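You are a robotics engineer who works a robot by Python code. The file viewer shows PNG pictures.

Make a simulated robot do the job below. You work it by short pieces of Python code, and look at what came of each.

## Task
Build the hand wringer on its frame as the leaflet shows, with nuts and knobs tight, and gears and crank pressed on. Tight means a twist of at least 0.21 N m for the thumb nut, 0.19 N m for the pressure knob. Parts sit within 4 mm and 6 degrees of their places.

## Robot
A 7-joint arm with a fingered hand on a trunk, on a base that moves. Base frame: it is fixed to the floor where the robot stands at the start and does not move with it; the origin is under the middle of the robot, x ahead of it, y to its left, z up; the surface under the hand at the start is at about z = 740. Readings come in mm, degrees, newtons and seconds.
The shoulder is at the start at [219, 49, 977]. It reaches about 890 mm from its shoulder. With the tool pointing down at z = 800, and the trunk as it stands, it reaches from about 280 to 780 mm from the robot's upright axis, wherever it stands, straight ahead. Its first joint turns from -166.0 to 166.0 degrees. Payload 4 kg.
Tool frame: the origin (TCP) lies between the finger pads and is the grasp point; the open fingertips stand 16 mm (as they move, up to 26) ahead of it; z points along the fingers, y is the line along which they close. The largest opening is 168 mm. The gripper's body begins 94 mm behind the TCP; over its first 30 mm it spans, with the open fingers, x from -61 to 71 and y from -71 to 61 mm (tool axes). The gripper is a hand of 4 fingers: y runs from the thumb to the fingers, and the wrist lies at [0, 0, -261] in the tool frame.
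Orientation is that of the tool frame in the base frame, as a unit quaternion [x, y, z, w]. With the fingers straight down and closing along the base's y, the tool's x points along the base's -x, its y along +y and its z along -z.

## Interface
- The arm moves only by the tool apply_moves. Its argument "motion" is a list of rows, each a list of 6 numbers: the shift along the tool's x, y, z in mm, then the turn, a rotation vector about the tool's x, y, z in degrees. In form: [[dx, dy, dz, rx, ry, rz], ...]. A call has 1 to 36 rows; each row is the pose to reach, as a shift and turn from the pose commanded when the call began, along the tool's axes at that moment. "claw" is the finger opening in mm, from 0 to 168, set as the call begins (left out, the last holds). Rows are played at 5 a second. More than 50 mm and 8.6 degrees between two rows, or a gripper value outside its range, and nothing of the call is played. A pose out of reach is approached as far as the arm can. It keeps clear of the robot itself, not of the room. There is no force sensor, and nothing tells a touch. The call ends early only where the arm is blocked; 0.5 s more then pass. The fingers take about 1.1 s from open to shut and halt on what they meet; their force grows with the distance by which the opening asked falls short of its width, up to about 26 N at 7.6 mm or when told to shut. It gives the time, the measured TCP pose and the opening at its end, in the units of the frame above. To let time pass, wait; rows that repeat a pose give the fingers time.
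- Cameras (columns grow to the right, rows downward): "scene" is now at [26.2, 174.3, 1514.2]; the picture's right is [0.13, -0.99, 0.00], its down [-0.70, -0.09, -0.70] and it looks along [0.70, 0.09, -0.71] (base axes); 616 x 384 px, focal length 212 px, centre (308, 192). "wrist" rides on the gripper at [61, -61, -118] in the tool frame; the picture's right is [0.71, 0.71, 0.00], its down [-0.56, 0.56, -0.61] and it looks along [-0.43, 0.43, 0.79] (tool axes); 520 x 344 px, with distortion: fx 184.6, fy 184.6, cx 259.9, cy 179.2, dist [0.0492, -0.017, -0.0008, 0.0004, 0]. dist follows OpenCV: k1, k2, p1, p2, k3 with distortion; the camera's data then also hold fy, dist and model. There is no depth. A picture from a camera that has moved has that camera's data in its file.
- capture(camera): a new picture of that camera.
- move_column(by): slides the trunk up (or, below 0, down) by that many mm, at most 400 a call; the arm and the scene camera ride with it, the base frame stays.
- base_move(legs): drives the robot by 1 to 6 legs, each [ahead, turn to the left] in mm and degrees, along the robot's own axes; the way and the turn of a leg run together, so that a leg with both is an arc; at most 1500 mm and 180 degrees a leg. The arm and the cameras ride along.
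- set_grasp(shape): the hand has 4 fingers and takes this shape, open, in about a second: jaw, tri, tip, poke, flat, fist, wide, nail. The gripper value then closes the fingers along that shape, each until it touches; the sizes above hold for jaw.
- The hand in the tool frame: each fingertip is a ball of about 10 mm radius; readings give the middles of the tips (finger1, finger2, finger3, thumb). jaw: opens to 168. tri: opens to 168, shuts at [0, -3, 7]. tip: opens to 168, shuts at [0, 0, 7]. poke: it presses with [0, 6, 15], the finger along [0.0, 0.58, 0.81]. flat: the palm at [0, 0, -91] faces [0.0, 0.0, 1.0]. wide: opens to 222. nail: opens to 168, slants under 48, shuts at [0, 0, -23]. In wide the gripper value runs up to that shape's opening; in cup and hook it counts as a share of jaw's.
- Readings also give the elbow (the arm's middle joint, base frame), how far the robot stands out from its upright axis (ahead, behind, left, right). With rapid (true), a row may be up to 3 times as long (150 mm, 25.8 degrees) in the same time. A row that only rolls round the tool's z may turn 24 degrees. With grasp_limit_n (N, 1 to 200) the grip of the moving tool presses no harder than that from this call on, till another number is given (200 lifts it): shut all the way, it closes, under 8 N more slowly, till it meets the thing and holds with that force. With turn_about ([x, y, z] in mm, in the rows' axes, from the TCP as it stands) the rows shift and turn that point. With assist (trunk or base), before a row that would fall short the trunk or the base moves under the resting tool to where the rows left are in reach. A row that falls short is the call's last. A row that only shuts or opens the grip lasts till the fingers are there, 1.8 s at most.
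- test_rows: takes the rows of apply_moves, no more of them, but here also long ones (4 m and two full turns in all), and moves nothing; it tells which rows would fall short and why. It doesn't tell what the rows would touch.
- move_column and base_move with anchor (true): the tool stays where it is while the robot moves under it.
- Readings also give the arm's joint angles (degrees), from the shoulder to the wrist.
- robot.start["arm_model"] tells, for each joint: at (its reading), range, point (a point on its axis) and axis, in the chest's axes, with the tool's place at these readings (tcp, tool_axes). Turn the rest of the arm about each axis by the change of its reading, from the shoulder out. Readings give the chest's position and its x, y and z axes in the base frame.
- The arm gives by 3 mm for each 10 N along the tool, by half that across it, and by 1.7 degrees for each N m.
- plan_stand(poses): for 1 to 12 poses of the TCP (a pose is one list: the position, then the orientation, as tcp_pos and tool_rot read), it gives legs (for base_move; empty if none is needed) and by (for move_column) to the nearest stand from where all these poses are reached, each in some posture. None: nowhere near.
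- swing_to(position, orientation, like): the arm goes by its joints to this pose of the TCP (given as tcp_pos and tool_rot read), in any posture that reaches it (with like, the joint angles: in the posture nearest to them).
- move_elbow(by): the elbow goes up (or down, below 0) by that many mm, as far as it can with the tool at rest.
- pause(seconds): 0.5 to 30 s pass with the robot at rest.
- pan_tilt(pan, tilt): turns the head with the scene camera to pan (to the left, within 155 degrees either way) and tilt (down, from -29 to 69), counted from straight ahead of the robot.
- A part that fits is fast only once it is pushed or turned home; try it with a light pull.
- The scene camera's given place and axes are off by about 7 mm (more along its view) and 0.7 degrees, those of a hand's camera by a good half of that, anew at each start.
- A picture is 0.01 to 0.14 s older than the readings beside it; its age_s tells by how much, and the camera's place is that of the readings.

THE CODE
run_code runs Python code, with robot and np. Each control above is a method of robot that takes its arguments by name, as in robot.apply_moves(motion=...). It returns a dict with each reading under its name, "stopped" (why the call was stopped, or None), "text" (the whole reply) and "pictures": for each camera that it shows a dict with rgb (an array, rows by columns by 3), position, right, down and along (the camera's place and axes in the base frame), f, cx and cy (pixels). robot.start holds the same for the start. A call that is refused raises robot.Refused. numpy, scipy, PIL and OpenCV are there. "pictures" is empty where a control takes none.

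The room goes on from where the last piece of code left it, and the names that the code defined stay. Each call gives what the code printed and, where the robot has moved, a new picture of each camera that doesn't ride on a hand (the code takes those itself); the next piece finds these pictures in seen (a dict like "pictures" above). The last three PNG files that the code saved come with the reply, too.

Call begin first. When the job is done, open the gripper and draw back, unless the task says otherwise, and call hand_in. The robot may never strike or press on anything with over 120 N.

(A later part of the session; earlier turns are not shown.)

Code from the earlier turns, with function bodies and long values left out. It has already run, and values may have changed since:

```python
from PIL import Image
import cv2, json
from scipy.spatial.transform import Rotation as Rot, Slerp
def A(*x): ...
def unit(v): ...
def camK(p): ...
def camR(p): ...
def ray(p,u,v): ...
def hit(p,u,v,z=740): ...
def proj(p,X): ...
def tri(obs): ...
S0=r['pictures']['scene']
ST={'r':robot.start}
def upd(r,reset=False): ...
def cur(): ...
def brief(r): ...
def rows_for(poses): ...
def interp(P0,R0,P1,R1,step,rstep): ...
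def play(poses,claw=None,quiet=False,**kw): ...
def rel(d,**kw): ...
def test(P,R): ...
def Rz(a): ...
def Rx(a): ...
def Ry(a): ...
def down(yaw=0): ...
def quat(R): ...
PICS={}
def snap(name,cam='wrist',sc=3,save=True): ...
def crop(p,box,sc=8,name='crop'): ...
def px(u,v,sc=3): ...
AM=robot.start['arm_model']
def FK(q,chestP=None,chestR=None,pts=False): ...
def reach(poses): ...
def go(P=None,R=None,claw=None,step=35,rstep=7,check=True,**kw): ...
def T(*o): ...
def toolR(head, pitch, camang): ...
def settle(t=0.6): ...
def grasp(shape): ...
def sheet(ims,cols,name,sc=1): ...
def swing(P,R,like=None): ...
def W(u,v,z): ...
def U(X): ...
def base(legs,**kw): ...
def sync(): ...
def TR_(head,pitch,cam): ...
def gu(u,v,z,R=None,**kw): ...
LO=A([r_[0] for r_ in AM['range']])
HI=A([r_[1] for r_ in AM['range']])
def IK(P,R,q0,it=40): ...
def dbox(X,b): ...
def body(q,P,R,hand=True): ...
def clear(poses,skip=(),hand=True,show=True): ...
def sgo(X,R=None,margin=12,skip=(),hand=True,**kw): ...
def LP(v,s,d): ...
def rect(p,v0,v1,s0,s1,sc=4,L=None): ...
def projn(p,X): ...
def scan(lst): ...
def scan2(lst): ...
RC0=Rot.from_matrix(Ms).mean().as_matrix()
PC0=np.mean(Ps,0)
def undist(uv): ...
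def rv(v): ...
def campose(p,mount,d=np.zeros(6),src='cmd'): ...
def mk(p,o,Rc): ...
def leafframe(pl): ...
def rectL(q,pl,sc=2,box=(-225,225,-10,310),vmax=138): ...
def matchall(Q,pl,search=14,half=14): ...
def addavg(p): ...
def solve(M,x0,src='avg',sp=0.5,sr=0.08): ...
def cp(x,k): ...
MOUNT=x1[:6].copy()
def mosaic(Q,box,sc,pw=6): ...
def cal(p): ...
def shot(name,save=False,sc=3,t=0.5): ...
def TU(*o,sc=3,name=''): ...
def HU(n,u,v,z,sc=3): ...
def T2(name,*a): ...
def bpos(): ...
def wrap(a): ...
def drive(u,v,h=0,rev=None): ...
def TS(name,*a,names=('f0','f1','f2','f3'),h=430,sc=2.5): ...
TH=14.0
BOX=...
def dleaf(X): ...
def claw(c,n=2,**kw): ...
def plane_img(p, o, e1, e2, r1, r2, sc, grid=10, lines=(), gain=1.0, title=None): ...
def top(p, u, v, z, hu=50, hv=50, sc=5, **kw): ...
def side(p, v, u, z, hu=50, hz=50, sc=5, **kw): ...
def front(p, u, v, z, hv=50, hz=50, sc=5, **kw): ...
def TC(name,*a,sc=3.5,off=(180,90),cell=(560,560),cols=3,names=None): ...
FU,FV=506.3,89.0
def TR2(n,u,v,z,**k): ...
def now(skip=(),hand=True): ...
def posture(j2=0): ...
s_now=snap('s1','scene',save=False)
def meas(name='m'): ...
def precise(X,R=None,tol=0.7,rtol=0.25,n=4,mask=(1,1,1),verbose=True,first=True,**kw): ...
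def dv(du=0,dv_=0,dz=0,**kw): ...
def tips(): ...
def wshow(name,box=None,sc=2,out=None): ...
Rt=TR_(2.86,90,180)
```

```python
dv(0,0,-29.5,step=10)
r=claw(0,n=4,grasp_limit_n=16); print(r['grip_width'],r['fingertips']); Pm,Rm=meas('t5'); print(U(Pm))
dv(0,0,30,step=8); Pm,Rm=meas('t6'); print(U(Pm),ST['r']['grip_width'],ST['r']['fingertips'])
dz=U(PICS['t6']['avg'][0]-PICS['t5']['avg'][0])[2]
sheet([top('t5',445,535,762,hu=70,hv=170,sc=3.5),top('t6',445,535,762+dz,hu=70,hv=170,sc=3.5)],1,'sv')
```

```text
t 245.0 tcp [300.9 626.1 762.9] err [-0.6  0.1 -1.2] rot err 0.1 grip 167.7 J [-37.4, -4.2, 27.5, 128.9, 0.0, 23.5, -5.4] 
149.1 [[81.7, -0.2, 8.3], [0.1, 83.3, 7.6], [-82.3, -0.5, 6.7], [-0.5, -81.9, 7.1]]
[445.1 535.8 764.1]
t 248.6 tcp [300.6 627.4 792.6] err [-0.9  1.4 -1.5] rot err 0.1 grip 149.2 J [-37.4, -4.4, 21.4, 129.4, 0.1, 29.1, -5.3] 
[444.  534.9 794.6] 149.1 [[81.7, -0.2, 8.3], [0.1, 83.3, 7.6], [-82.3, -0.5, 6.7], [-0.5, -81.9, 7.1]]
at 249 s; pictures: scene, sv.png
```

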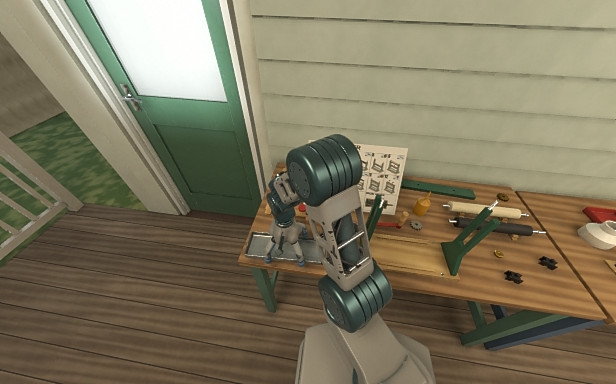

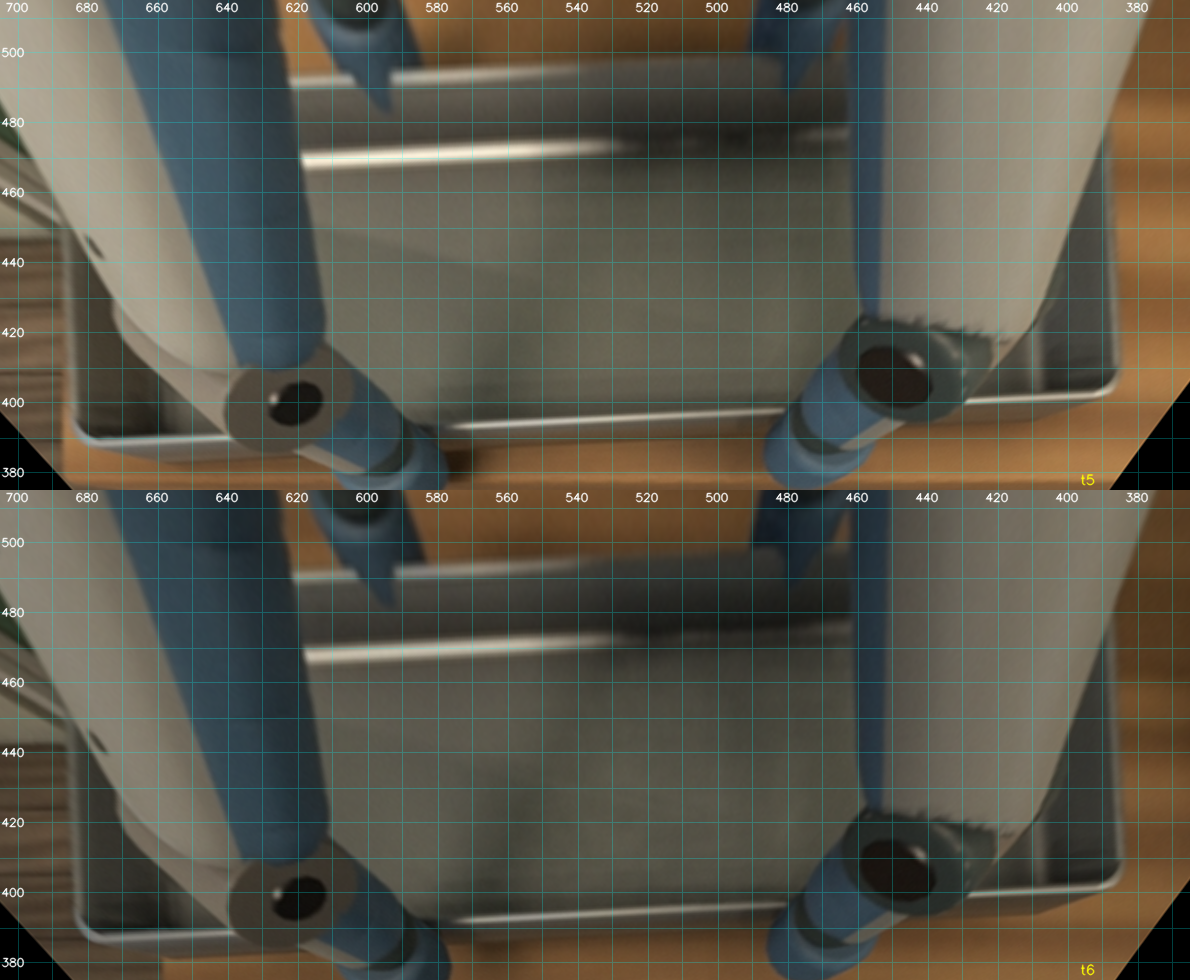

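```python
sgo((445,535,1115),quiet=True); Rf=TR_(0,90,180)
sgo((FU,FV+0.5,1115),Rf); now()
Pm,Rm=precise((FU,FV+0.5,1058),Rf)
z=U(Pm)[2]
sheet([top('m',FU,FV,z-2.1,hu=70,hv=180,sc=4),top('m',FU,FV,1027.5,hu=70,hv=180,sc=4)],1,'sv')
```

```text
t 254.8 tcp [ 468.4  209.9 1115. ] err [-1.2  0.6  0. ] rot err 0.4 grip 148.3 J [15.3, 6.0, -10.5, 96.7, 1.8, 94.1, -67.4] 
clear [('studL', (101, 'tip', 0)), ('studR', (102, 'tip', 0)), ('upL', (113, 'tip', 0))] q [ 15.   6. -10.  96.   2.  94. -68.] ikerr 0.1
at [ 506.5   89.9 1057.7] err [ 0.2  0.4 -0.3] rot [0.08, 0.14, 0.08] iters 1 cmd off [ 0.1 -1.  -0.2]
at 258 s; pictures: scene, sv.png
```

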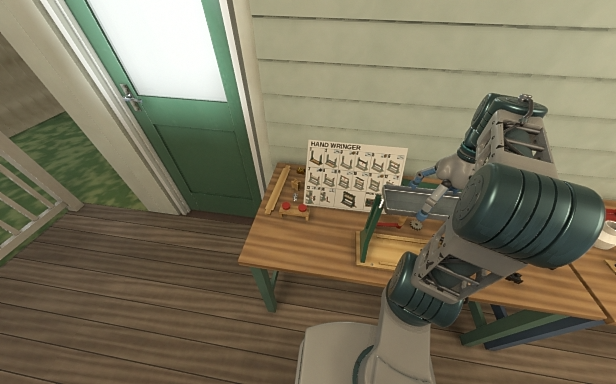

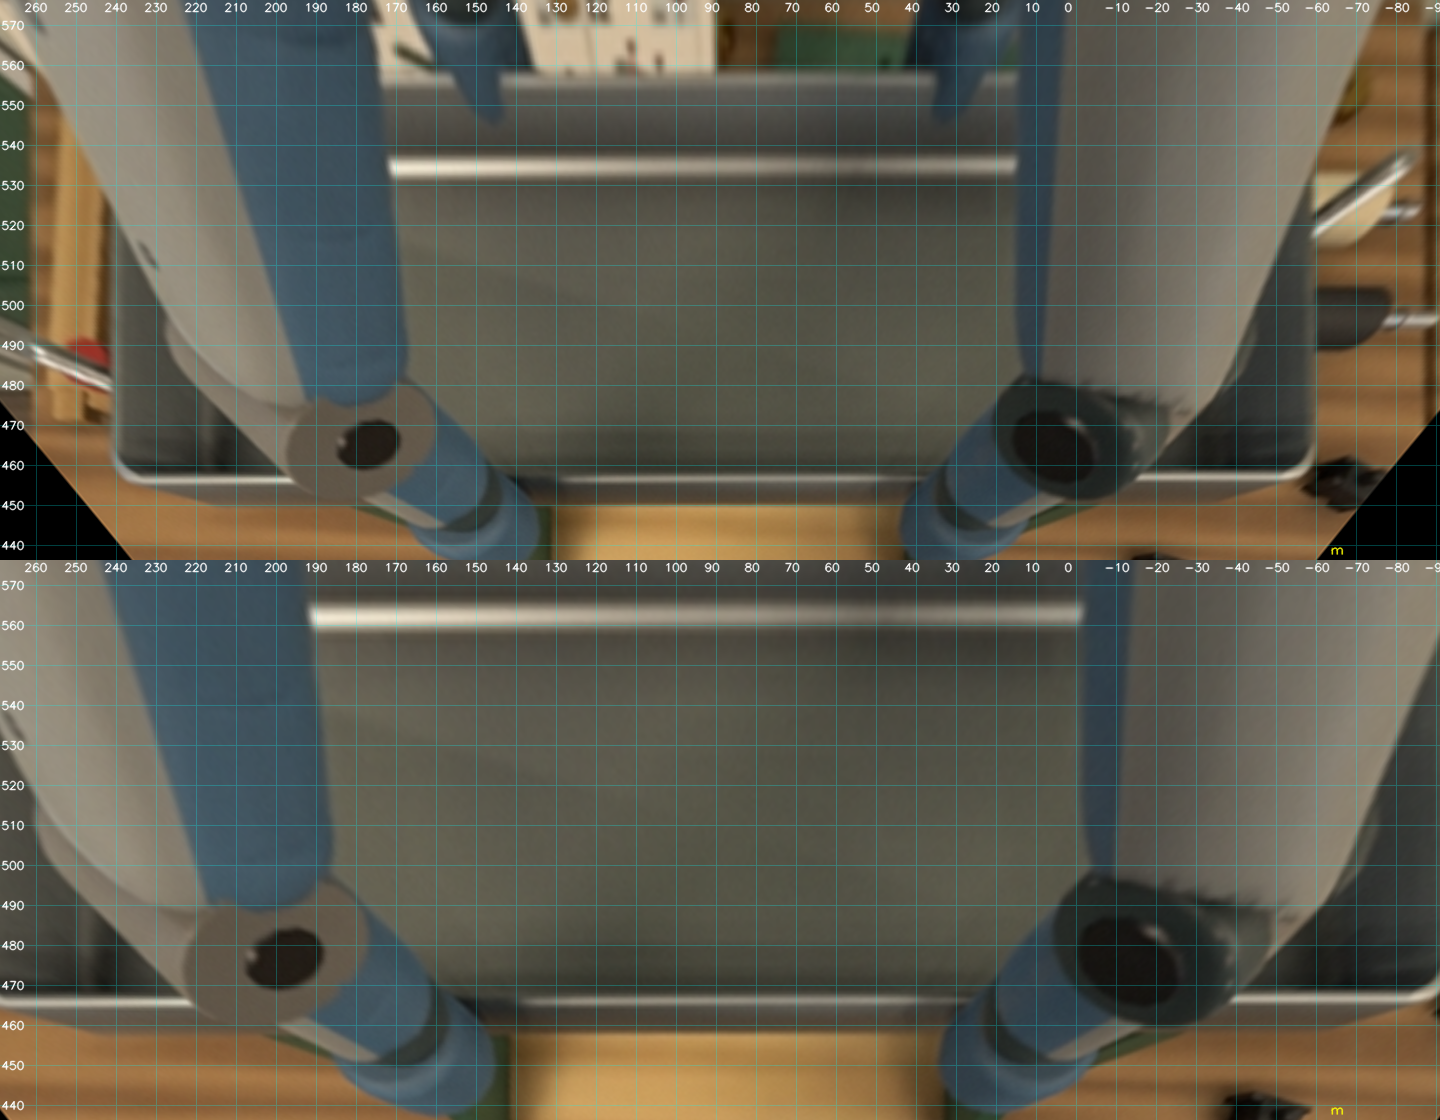

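```python
dv(0,-1.3,0,quiet=True)
ims=[]
for z,st in [(1040,5),(990,12),(920,15),(850,15),(795,12)]:
    dv(0,0,z-U(ST['P'])[2],step=st,quiet=True); Pm,Rm=precise((FU-0.3,FV-0.5,z),Rf,first=False,n=3,tol=0.9); print(ST['r']['grip_width']); now(('base',))
    if z in(1040,795): ims.append(top('m',FU-20,FV,U(Pm)[2]-2.1,hu=80,hv=180,sc=4))
sheet(ims,1,'sv')
```

```text
at [ 506.    87.9 1039.9] err [ 0.  -0.6 -0.1] rot [0.08, 0.16, -0.0] iters 1 cmd off [-0.7 -1.3  0.3]
148.3
clear [('studR', (79, 'fing', 0)), ('upR', (82, 'fing', 0)), ('studL', (83, 'fing', 0))] q [ 15.   7. -11. 112.  -0.  79. -66.] ikerr 0.0
at [507.   88.  988.8] err [ 1.  -0.5 -1.2] rot [0.08, 0.21, -0.0] iters 2 cmd off [-0.1 -1.7 -0.2]
150.3
clear [('upR', (73, 'fing', 0)), ('upL', (76, 'fing', 0)), ('studR', (80, 'fing', 0))] q [ 15.   7.  -9. 121.  -0.  69. -66.] ikerr 0.0
at [506.7  86.8 919.5] err [ 0.7 -1.7 -0.5] rot [-0.11, -0.15, 0.01] iters 2 cmd off [-0.2 -1.1 -0.5]
150.3
clear [('upR', (72, 'fing', 0)), ('upL', (77, 'fing', 0)), ('crankh', (86, 'tip', 0))] q [ 15.   7.  -4. 130.   0.  54. -66.] ikerr 0.0
at [505.5  88.6 850. ] err [-0.5  0.1  0. ] rot [-0.12, -0.17, 0.02] iters 1 cmd off [-0.9  0.4 -0.4]
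150.5
clear [('crankh', (57, 'fing', 0)), ('upR', (74, 'fing', 0)), ('upL', (75, 'fing', 0))] q [ 15.   6.   6. 136.   0.  38. -66.] ikerr 0.0
at [506.6  89.5 795.5] err [0.6 1.  0.5] rot [-0.14, -0.17, 0.03] iters 2 cmd off [-1.7 -0.1  0. ]
149.6
clear [('table', (35, 'tip', 0)), ('crankh', (49, 'fing', 0)), ('footL', (64, 'fing', 0))] q [ 16.   6.  17. 137.   0.  26. -66.] ikerr 0.0
at 278 s; pictures: scene, sv.png
```

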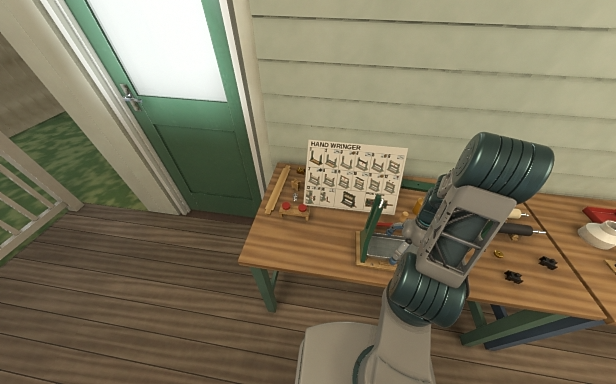

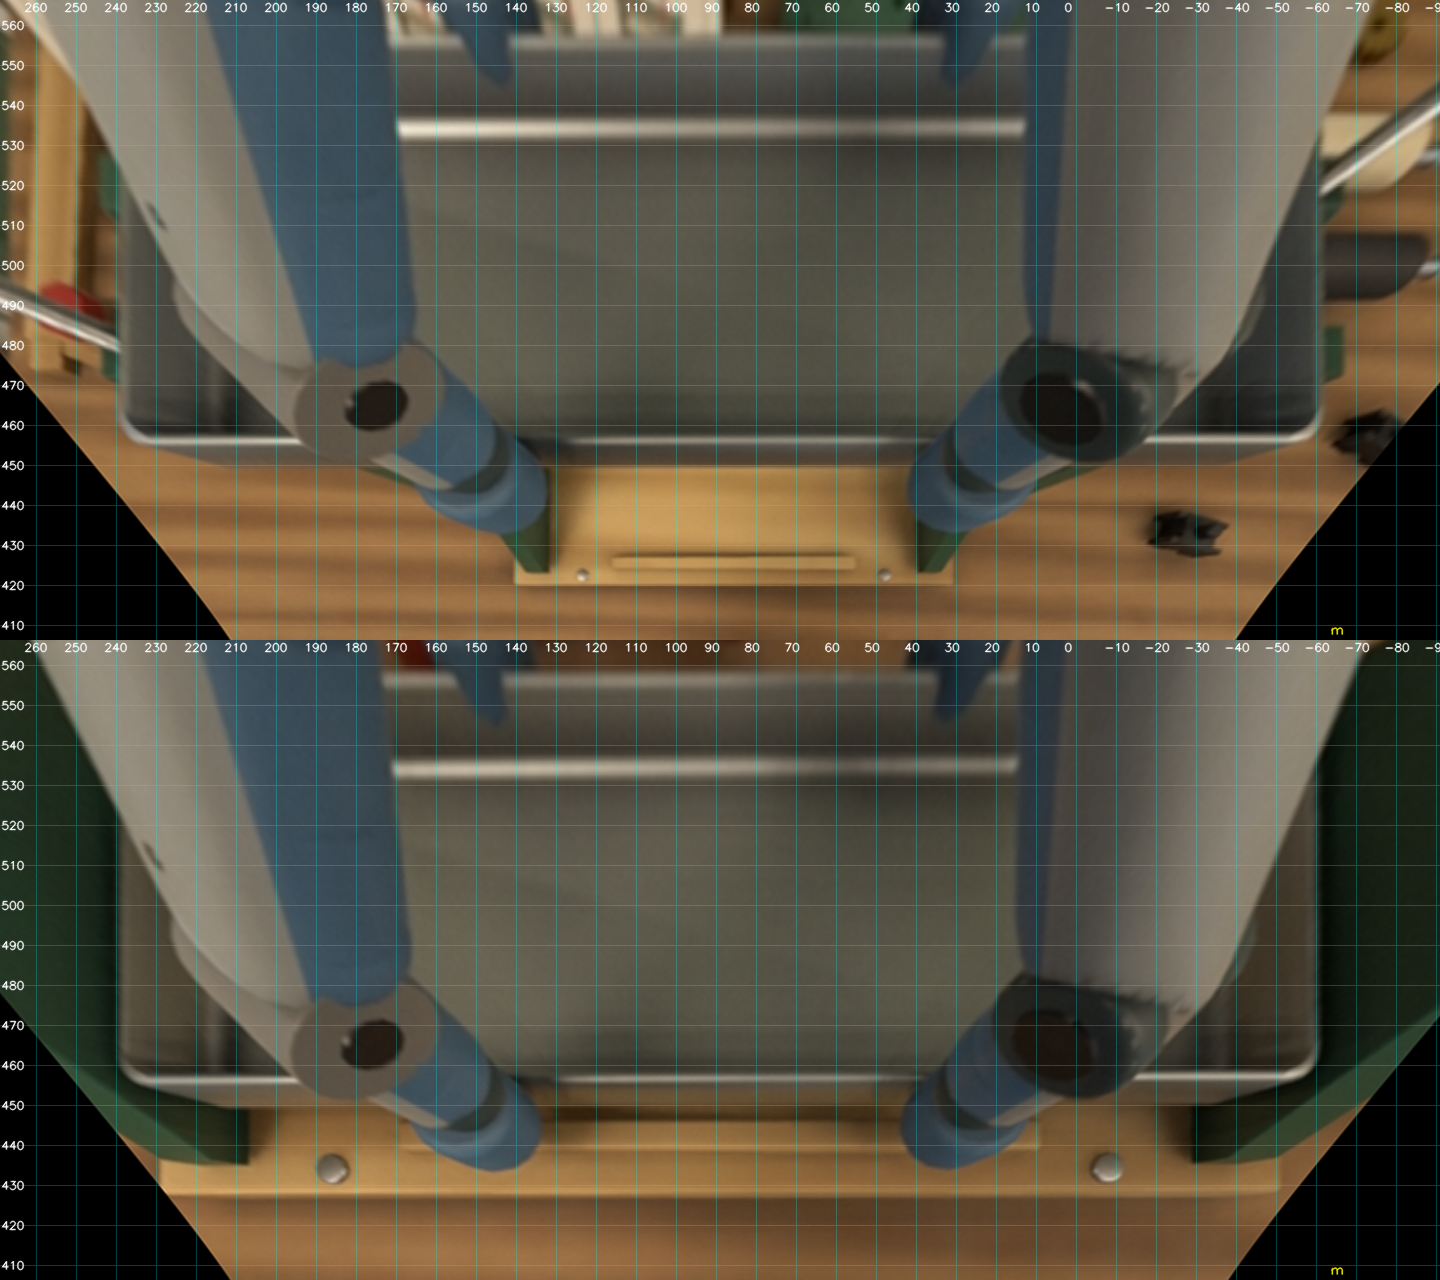

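```python
dv(0,-0.5,-12,step=4,quiet=True); print(U(meas()[0]),U(ST['P']))
dv(0,0,-4,step=2,quiet=True); print(U(meas()[0]),U(ST['P']))
claw(168,n=4); print(ST['r']['grip_width'])
dv(0,0,30,step=8,quiet=True); sgo((FU,FV,900),quiet=True); claw(4); 
sgo((530,FV,930)); shot('t7')
sheet([top('t7',FU,FV,777,hu=85,hv=190,sc=3.5)],1,'sv')
```

```text
[505.4  89.1 781.6] [504.3  87.9 783. ]
[504.6  89.3 782.1] [504.3  87.9 779. ]
167.3
t 290.0 tcp [492.3 212.8 929.6] err [-0.4 -1.8 -0.4] rot err 0.2 grip 4.7 J [15.5, 5.1, 0.1, 123.2, -0.3, 57.0, -64.5]
at 290 s; pictures: scene, sv.png
```

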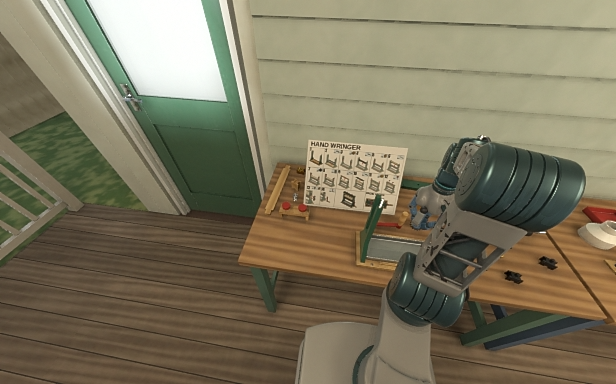

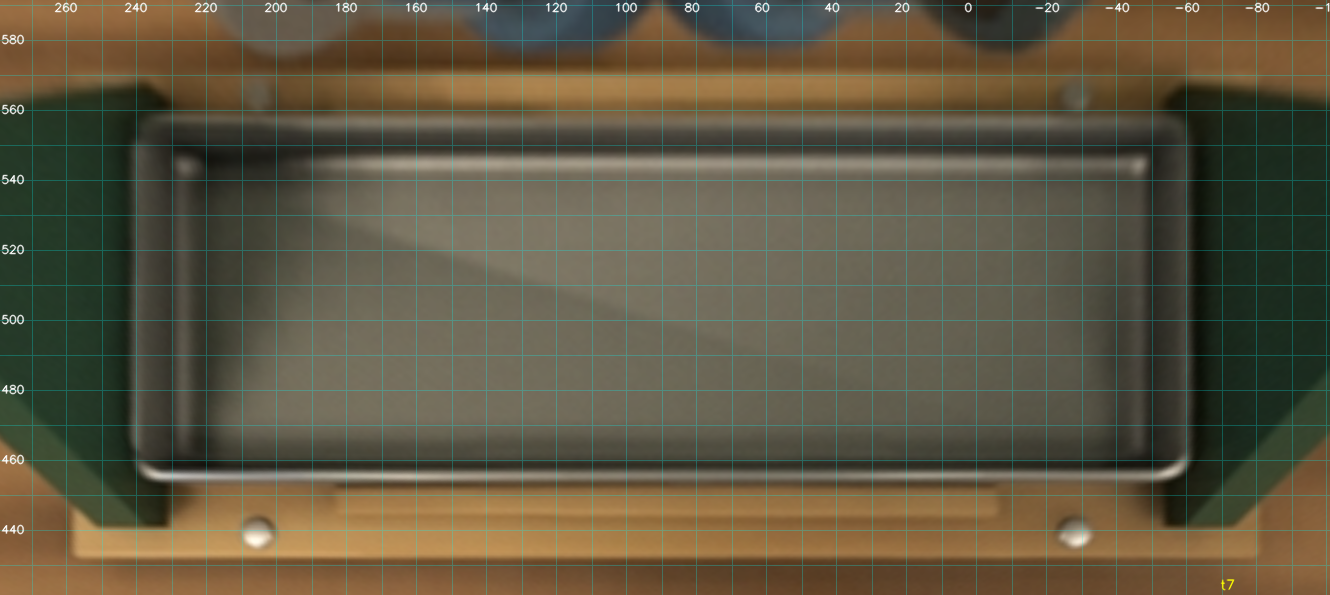

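```python
sgo((FU,FV,1115),quiet=True)
sgo((300,560,1115),TR_(0,90,90),quiet=True); claw(168)
sgo((200,640,1000),TR_(-90,80,180)); shot('r0'); 
print(ST['r']['chest position'],bpos())
u0,v0,h0=bpos()
Image.fromarray(plane_img('r0',(0,v0,0),(1,0,0),(0,0,1),(u0-250,u0+450),(1150,300),1.3,grid=50)).save('sv.png'); wshow('r0')
```

```text
t 301.1 tcp [  39.1  669.1 1000.2] err [-0.1 -0.3  0.2] rot err 0.2 grip 167.7 J [-21.8, -72.0, 17.2, 87.5, -9.9, 85.4, 149.5] 
[-24.9, 228.2, 1053.3] (np.float64(31.507168665149887), np.float64(227.22734941618668), 0.5999999999999996)
at 302 s; pictures: scene, sv.png, r0.png
```

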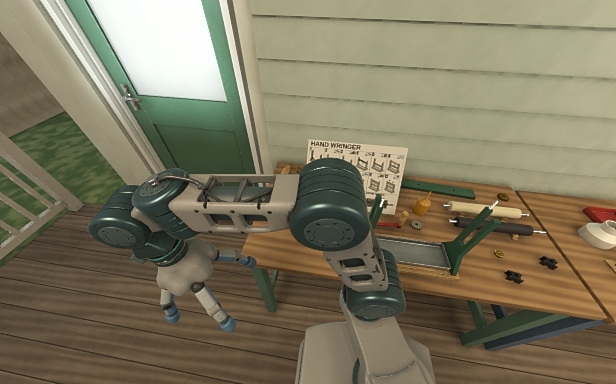

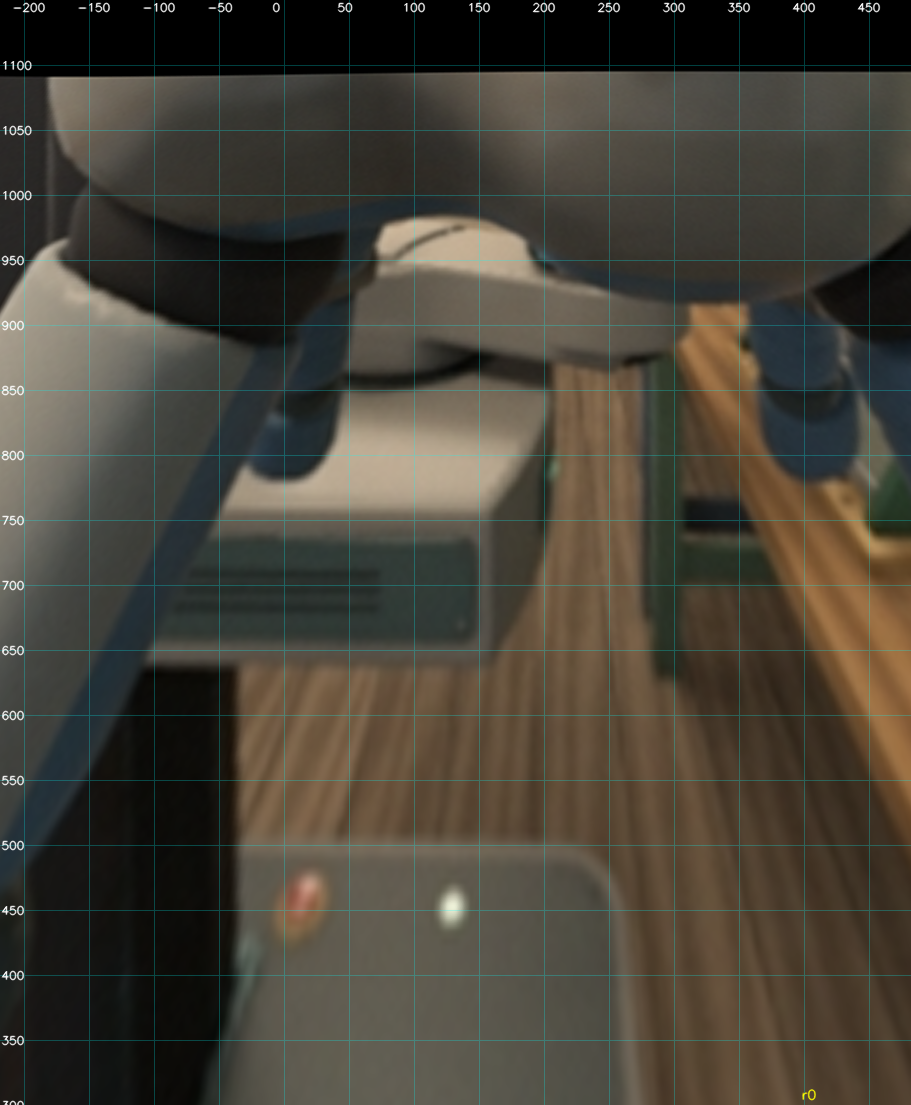

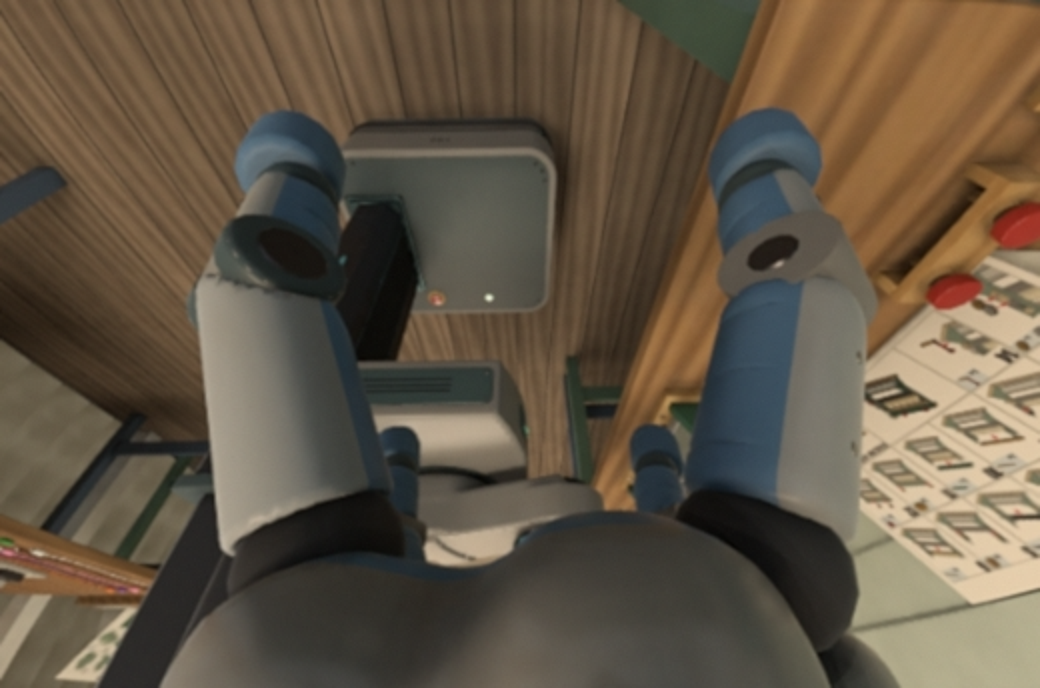

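```python
def armoverlay(name,box,sc=4):
    p=snap(name,'scene',save=False); P,R=cur(); q=A(ST['r']['joint angles']); _,_,J=FK(q,pts=True)
    im=np.array(Image.fromarray(p['rgb']).crop(box).resize(((box[2]-box[0])*sc,(box[3]-box[1])*sc),Image.BICUBIC))
    for X in J+[P,P+R@A(0,0,-120),P+R@A(61,-61,-118)]:
        uv=(proj(p,X)[0]-box[:2]+.5)*sc; d=(X-p['position'])@p['along']
        cv2.circle(im,tuple(int(t) for t in uv),3,(255,0,0),-1); cv2.circle(im,tuple(int(t) for t in uv),int(50*p['f']/d*sc),(255,255,0),1)
    Image.fromarray(im).save(name+'.png')
robot.pan_tilt(pan=60,tilt=45)
armoverlay('o1',(130,60,530,330),4)
robot.pan_tilt(pan=0,tilt=48);
```

```text
at 305 s; pictures: scene, o1.png
```

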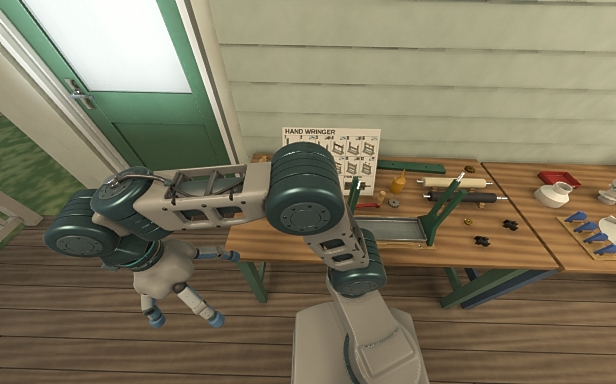

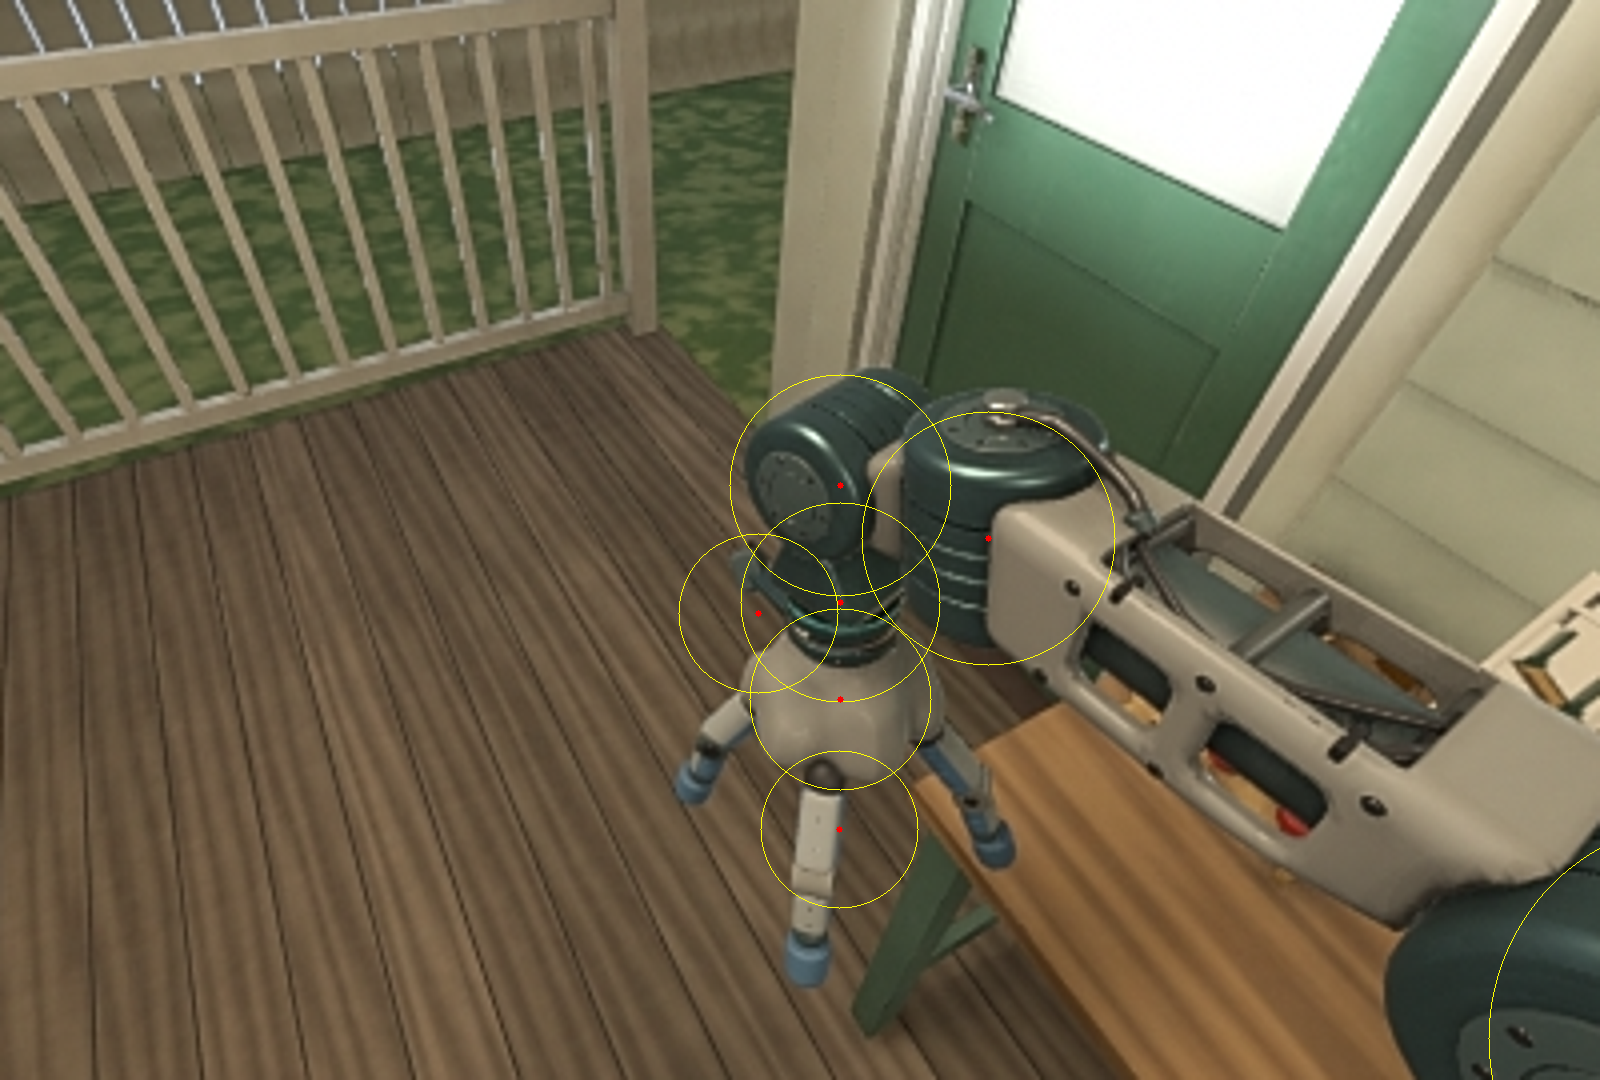

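```python
for n,pts in dict(a2=[(700,467),(700,580),(780,722)],a3=[(200,327),(200,483),(780,520),(780,676)],c0=[(200,590),(780,699),(200,874)],d1=[(780,160*1.5),(780,112*1.5)],l22=[],d2=[(500*1.5,145*1.5)]).items():
    p=PICS[n]
    for q_ in pts:
        o=U(p['position']); d=U(ray(p,*px(*q_))); print(n,q_,[round(o[2]+d[2]*(u-o[0])/d[0]) for u in(1000,1020,1040,1060)])
for y in (60,187,290,381):
    p=S0;o=U(p['position']); d=U(ray(p,*px(900,y))); print('S0',y,[round(o[2]+d[2]*(u-o[0])/d[0]) for u in(1000,1020,1040,1060)])
sheet([front(n,1020,330,950,hv=200,hz=250,sc=1.2,grid=50) for n in ('a2','c0','d0','d1','d2','h4')],3,'sv')
```

```text
a2 (700, 467) [847, 831, 814, 798]
a2 (700, 580) [987, 977, 966, 956]
a2 (780, 722) [1121, 1117, 1112, 1107]
a3 (200, 327) [847, 832, 817, 802]
a3 (200, 483) [986, 977, 969, 960]
a3 (780, 520) [982, 973, 964, 955]
a3 (780, 676) [1122, 1119, 1116, 1113]
c0 (200, 590) [852, 837, 822, 807]
c0 (780, 699) [989, 979, 969, 960]
c0 (200, 874) [1122, 1118, 1113, 1109]
d1 (780, 240.0) [921, 845, 768, 692]
d1 (780, 168.0) [1006, 951, 896, 841]
d2 (750.0, 217.5) [942, 875, 807, 740]
S0 60 [1413, 1411, 1409, 1407]
S0 187 [1285, 1280, 1276, 1271]
S0 290 [1156, 1148, 1141, 1133]
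S0 381 [1015, 1004, 993, 983]
at 305 s; pictures: sv.png
```

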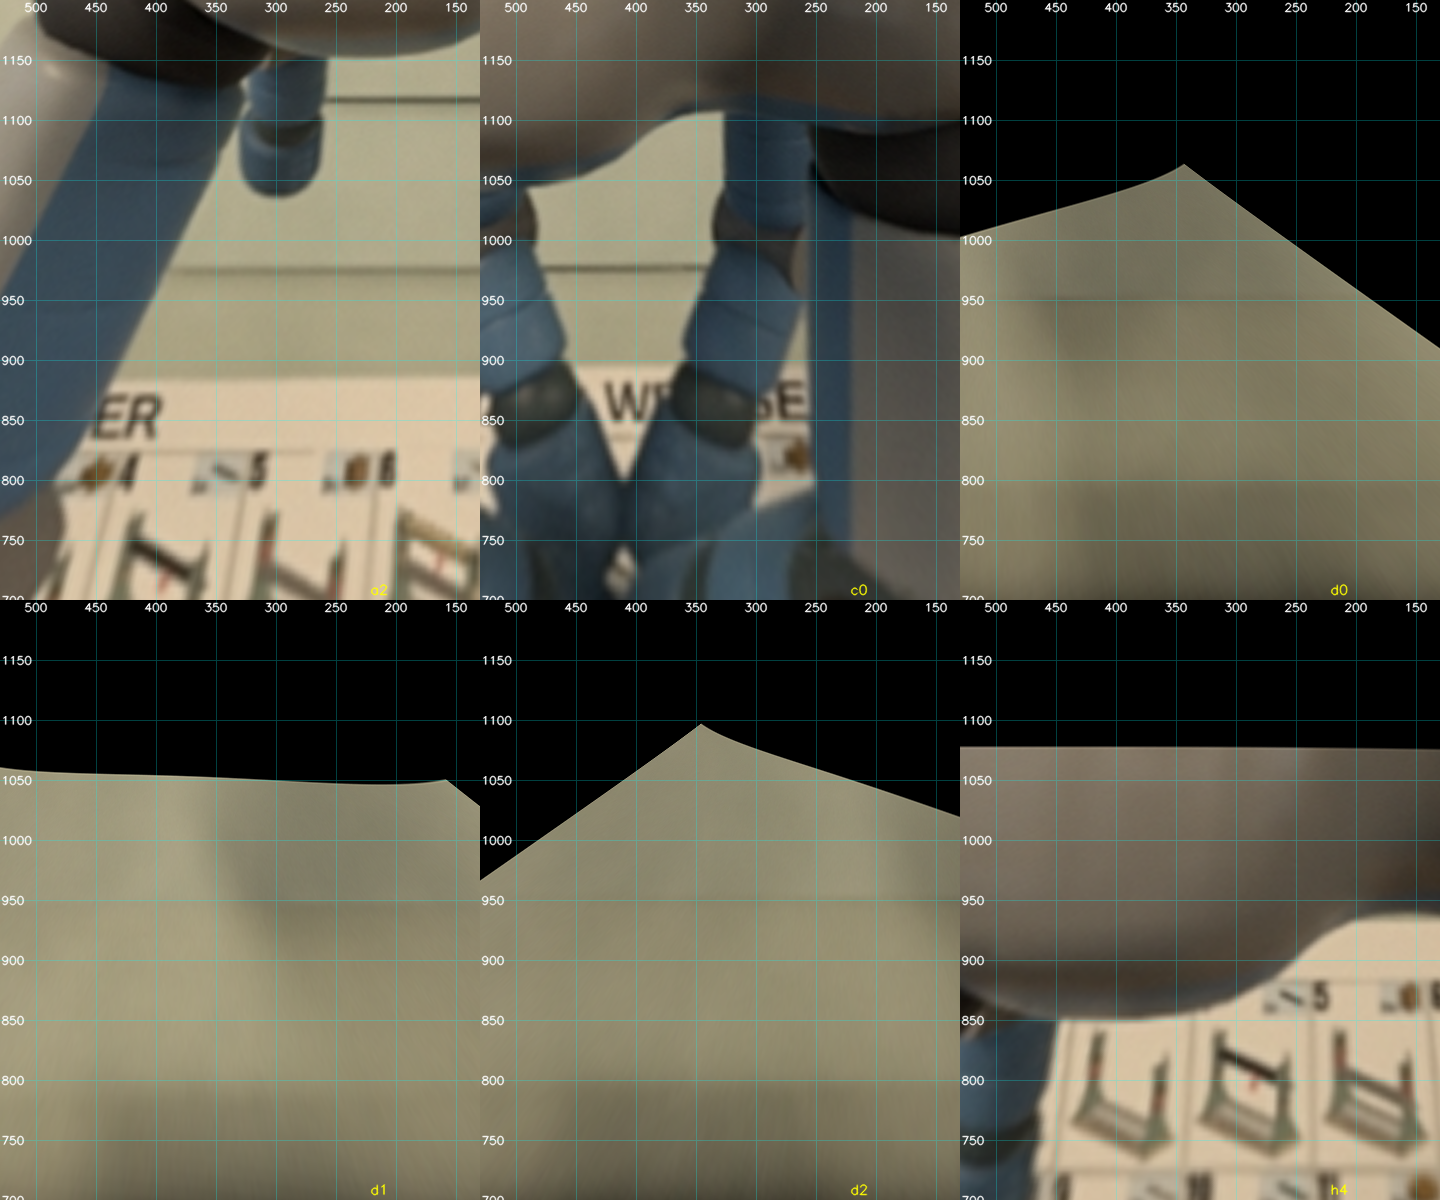

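```python
BOX['wall']=((1008,-2000,0),(1300,2000,2500))
RCc=RC0@rv(MOUNT[3:]); PCc=PC0+MOUNT[:3]
def toolcam(p):
    q=dict(p); q['position']=PCc; q['right'],q['down'],q['along']=RCc.T; return q
def tplane(p,o,e1,e2,r1,r2,sc,**k):
    q=toolcam(PICS[p] if isinstance(p,str) else p); M=Rz(TH); q['position']=M@q['position']; q['right'],q['down'],q['along']=(M@RCc).T
    return plane_img(q,o,e1,e2,r1,r2,sc,**k)
grasp('tip'); ims=[]
for c in (70,45,25,0):
    r=claw(c,n=3); shot('k%d'%c); print(c,r['grip_width'],r['fingertips'])
    ims.append(tplane('k%d'%c,(0,0,0),(0,-1,0),(0,0,1),(-20,100),(-110,25),3.5,title='thumb x=0'))
    ims.append(tplane('k%d'%c,(10,0,0),(0,-1,0),(0,0,1),(-20,100),(-110,25),3.5,title='thumb x=10'))
sheet(ims[0::2]+ims[1::2],4,'sv')
```

```text
70 70.4 [[123.7, 0.0, -12.7], [0.0, 43.4, 6.5], [-124.1, -0.2, -12.4], [0.8, -44.0, 6.5]]
45 45.1 [[123.7, -0.4, -11.3], [0.1, 31.0, 6.5], [-124.1, -0.2, -12.4], [-0.3, -31.7, 6.5]]
25 24.3 [[124.2, -0.3, -13.5], [0.2, 21.9, 7.5], [-124.7, -0.3, -13.0], [-0.1, -22.5, 7.6]]
0 0.2 [[111.4, -0.4, -3.0], [0.4, 8.2, 6.2], [-110.7, -0.5, -2.2], [0.7, -5.0, 6.0]]
at 315 s; pictures: scene, sv.png
```

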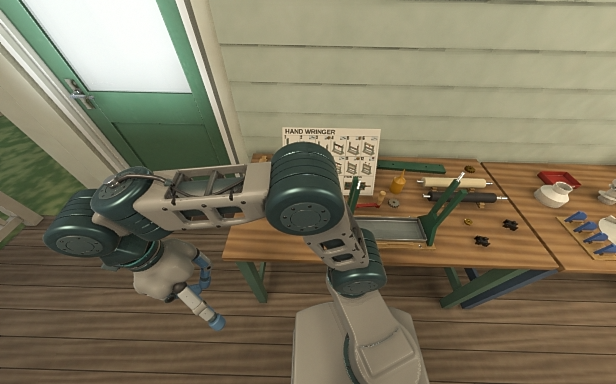

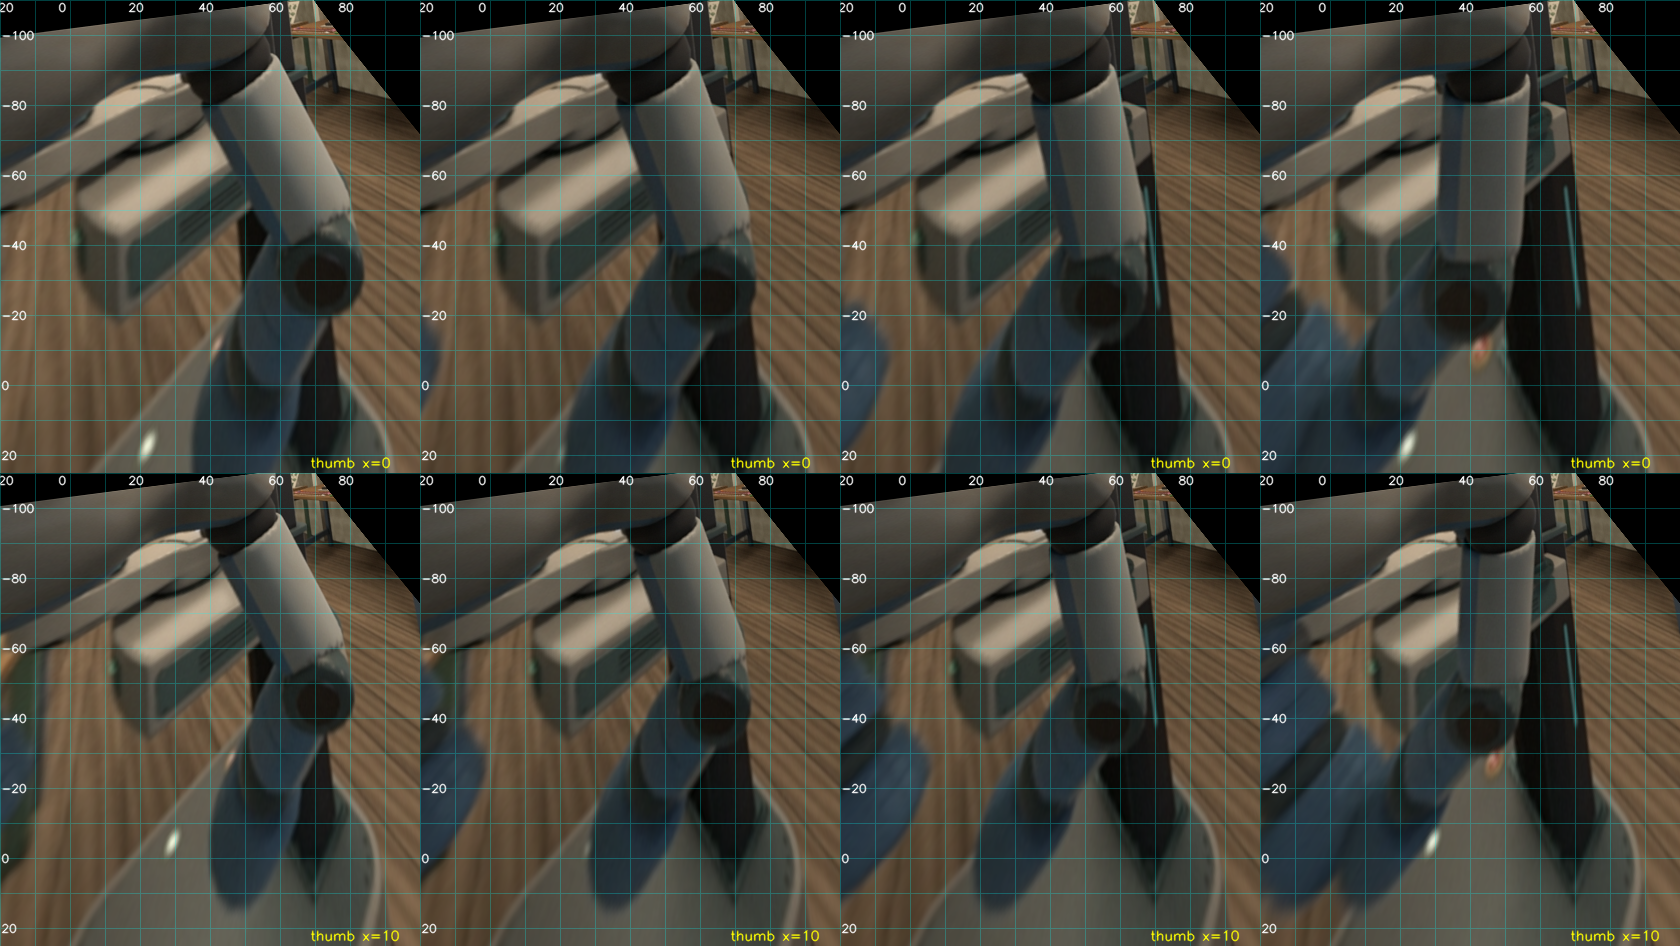

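```python
AP=[A(p) for p in AM['point']]; AX=[unit(a) for a in AM['axis']]
def cyl(c,a,r,h,n=12,m=5):
    a=unit(a); e1=unit(np.cross(a,[.3,.5,.8])); e2=np.cross(a,e1)
    return np.array([c+a*t+r*(np.cos(f)*e1+np.sin(f)*e2) for t in np.linspace(-h,h,m) for f in np.arange(n)*2*np.pi/n]+[c+a*h,c-a*h])
def bar(p0,p1,e1,w,h,m=8):
    d=unit(p1-p0); e1=unit(e1-d*(e1@d)); e2=np.cross(d,e1)
    return np.array([p0+(p1-p0)*t+e1*w*a+e2*h*b for t in np.linspace(0,1,m) for a in(-1,0,1) for b in(-1,0,1) if a or b])
fd=unit(AP[5]-AP[4])
LINKS=[(0,'chest',bar(A(-150,0,-225),A(180,0,-225),A(0,1,0),175,60)),
       (1,'link1',np.r_[cyl(AP[0]+A(0,0,-5),AX[0],80,40),bar(AP[0],AP[1]*A(1,1,0)+A(0,0,-160),A(0,0,1),32,65),cyl(AP[1]+A(0,0,-50),AX[1],65,62)]),
       (2,'shoulder',cyl(AP[2],AX[2],64,68)),
       (3,'upper',np.r_[bar(AP[2],AP[3],AX[2],50,50),cyl(AP[3],AX[3],62,68)]),
       (4,'fore',np.r_[bar(AP[4]-fd*190,AP[4],AX[3],40,40,12),cyl(AP[4],AX[4],39,53,16)]),
       (5,'j6',cyl(AP[5],AX[5],35,47,16))]
def frames(q,cP=None,cR=None):
    if cP is None: cP=A(ST['r']['chest position']); cR=np.array(ST['r']['chest axes']).T
    R=np.eye(3);t=np.zeros(3);F=[(cR,cP)]
    for i in range(7):
        Ri=Rot.from_rotvec(AX[i]*np.radians(q[i]-AM['at'][i])).as_matrix(); t=t+R@(AP[i]-Ri@AP[i]);R=R@Ri; F.append((cR@R,cR@t+cP))
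    return F
def knuckle(r,z):
    a=A(45,-100);b=A(r,z);d=np.linalg.norm(b-a);e=(b-a)/d;d=min(d,119.9);x=(63**2-57**2+d*d)/(2*d);h=np.sqrt(max(63**2-x*x,0)); return a+e*x+A(e[1],-e[0])*h
def handS(tp=None):
    S=[]
    for z,r_ in[(-230,32),(-205,32),(-180,33),(-155,42),(-135,47)]: S.append((A(0,0,z),r_,'palm'))
    for d in([1,0],[-1,0],[0,1],[0,-1]):
        for z in(-125,-105): S.append((A(d[0]*43,d[1]*43,z),17,'lobe'))
    for x in(-24,0,24):
        for y in(-24,0,24): S.append((A(x,y,-104),14,'palm'))
    S.append((A(61,-61,-125),16,'cam'));S.append((A(45,-45,-150),16,'cam'))
    for ft in (ST['r']['fingertips'] if tp is None else tp):
        ft=A(ft); d=unit([ft[0],ft[1],0]); k=knuckle(np.hypot(ft[0],ft[1]),ft[2]); kn=d*k[0]+A(0,0,k[1]); root=d*45+A(0,0,-100)
        for t in np.linspace(0,1,5): S.append((root+(kn-root)*t,12,'fing')); S.append((kn+(ft-kn)*t,10.5,'tip'))
    return S
def jawtips(o): r=o/2+9.5; return [[r,0,7],[0,r,7],[-r,0,7],[0,-r,7]]
def clearq(q,P,R,skip=(),tp=None,cP=None,cR=None,hand=True):
    F=frames(q,cP,cR); X=[];rr=[];nm=[]
    for i,n,pts in LINKS: X.append(pts@F[i][0].T+F[i][1]); rr+=[0]*len(pts); nm+=[n]*len(pts)
    S=[s for s in handS(tp) if hand or s[2] not in('tip',)]; X.append(np.array([s[0] for s in S])@R.T+P); rr+=[s[1] for s in S]; nm+=[s[2] for s in S]
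    X=np.concatenate(X)@Rz(TH); rr=A(rr); out={}
    for n in list(BOX)+['leaf']:
        if n in skip: continue
        d=(dleaf(X) if n=='leaf' else dbox(X,BOX[n]))-rr; i=d.argmin(); out[n]=(round(float(d[i])),nm[i])
    return out
def IK(P,R,q0,it=40,cP=None,cR=None,w=None):
    q=A(q0).copy(); w=np.ones(7) if w is None else A(w)
    for _ in range(it):
        F=frames(q,cP,cR); p=F[7][0]@A(AM['tcp'])+F[7][1]; Rr=F[7][0]@np.array(AM['tool_axes']).T
        e=np.r_[P-p,300*Rot.from_matrix(R@Rr.T).as_rotvec()]
        if np.linalg.norm(e)<0.3: break
        Jm=np.zeros((6,7))
        for i in range(7):
            a=F[i][0]@AX[i]; Jm[:,i]=np.radians(1)*np.r_[np.cross(a,p-F[i][0]@AP[i]-F[i][1]),300*a]*w[i]
        dq=w*(Jm.T@np.linalg.solve(Jm@Jm.T+0.05*np.eye(6),e)); q=np.clip(q+dq*min(1,15/max(np.abs(dq).max(),1e-9)),LO,HI)
    return q,np.linalg.norm(e)
def clear(poses,skip=(),hand=True,show=True,tp=None):
    q=A(ST['r']['joint angles']); best={}
    for k,(P,R) in enumerate(poses):
        q,e=IK(P,R,q)
        for n,(d,nm) in clearq(q,P,R,skip,tp,hand=hand).items():
            if n not in best or d<best[n][0]: best[n]=(d,nm,k)
    b=sorted(best.items(),key=lambda t:t[1][0])
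    if show: print('clear',b[:4],'q',q.round(),'ikerr %.1f'%e)
    return b[0][1][0],b[:3]
BOX['rib1']=((780,130,740),(890,200,800));BOX['stand']=((700,98,740),(895,518,746))
def whatif(b,X,R,q0=None,tp=None,cz=1103,w=None):
    cP=W(b[0],b[1],cz);cR=Rz(TH+b[2]); 
    if q0 is None: a=-(np.degrees(np.arctan2(X[1]-b[1],X[0]-b[0]))-b[2]); q0=[a,0,30,70,0,70,0]
    q,e=IK(W(*X),R,q0,100,cP,cR,w); c=sorted(clearq(q,W(*X),R,('table',),tp,cP,cR).items(),key=lambda t:t[1][0]); print(b,X,q.round(),'e %.1f'%e,c[:4])
for b in[(240,380,0),(240,90,0),(200,90,0)]:
    for X in[(943,268,780),(941,191,770),(944,108,765),(954,470,762),(932,569,765)]:
        if abs(X[1]-b[1])<300: whatif(b,X,TR_(0,86,90),tp=jawtips(52),w=[.3,.3,1,1,1,1,1])
```

```text
(240, 380, 0) (943, 268, 780) [10.  1. 57. 78. -1. 41. 35.] e 0.1 [('wall', (9, 'fing')), ('rib1', (15, 'fing')), ('stand', (24, 'tip')), ('leaf', (25, 'fore'))]
(240, 380, 0) (941, 191, 770) [16.  1. 62. 70. -2. 44. 29.] e 0.2 [('rib1', (-4, 'fing')), ('studL', (7, 'shoulder')), ('wall', (11, 'fing')), ('leaf', (13, 'fore'))]
(240, 380, 0) (944, 108, 765) [23.  1. 71. 54. -3. 52. 23.] e 0.0 [('rib1', (-7, 'fing')), ('upL', (2, 'link1')), ('leaf', (2, 'fore')), ('studL', (5, 'upper'))]
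(240, 380, 0) (954, 470, 762) [-8.  0. 61. 73.  1. 41. 53.] e 0.1 [('wall', (-2, 'fing')), ('leaf', (18, 'fore')), ('stand', (23, 'tip')), ('footL', (41, 'chest'))]
(240, 380, 0) (932, 569, 765) [-17.  -0.  61.  74.   2.  42.  61.] e 0.2 [('leaf', (16, 'fore')), ('wall', (20, 'fing')), ('stand', (20, 'tip')), ('footL', (41, 'chest'))]
(240, 90, 0) (943, 268, 780) [-16.  -0.  60.  71.   2.  45.  60.] e 0.1 [('wall', (9, 'fing')), ('rib1', (15, 'fing')), ('footL', (21, 'chest')), ('footR', (21, 'chest'))]
(240, 90, 0) (941, 191, 770) [-9.  0. 58. 79.  1. 40. 54.] e 0.0 [('rib1', (-4, 'fing')), ('wall', (11, 'fing')), ('stand', (16, 'tip')), ('leaf', (16, 'fore'))]
(240, 90, 0) (944, 108, 765) [-2.  0. 58. 80.  0. 38. 46.] e 0.0 [('rib1', (-7, 'fing')), ('wall', (8, 'fing')), ('leaf', (14, 'fore')), ('stand', (16, 'tip'))]
(200, 90, 0) (943, 268, 780) [-15.  -0.  70.  51.   2.  55.  59.] e 0.0 [('wall', (9, 'fing')), ('leaf', (14, 'fore')), ('rib1', (15, 'fing')), ('stand', (24, 'tip'))]
(200, 90, 0) (941, 191, 770) [-9.  0. 66. 61.  1. 49. 53.] e 0.1 [('rib1', (-4, 'fing')), ('leaf', (9, 'fore')), ('wall', (11, 'fing')), ('stand', (16, 'tip'))]
(200, 90, 0) (944, 108, 765) [-2.  0. 66. 63.  0. 47. 46.] e 0.0 [('rib1', (-7, 'fing')), ('wall', (8, 'fing')), ('leaf', (8, 'fore')), ('stand', (16, 'tip'))]
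at 315 s; pictures: none, as the robot has not moved
```

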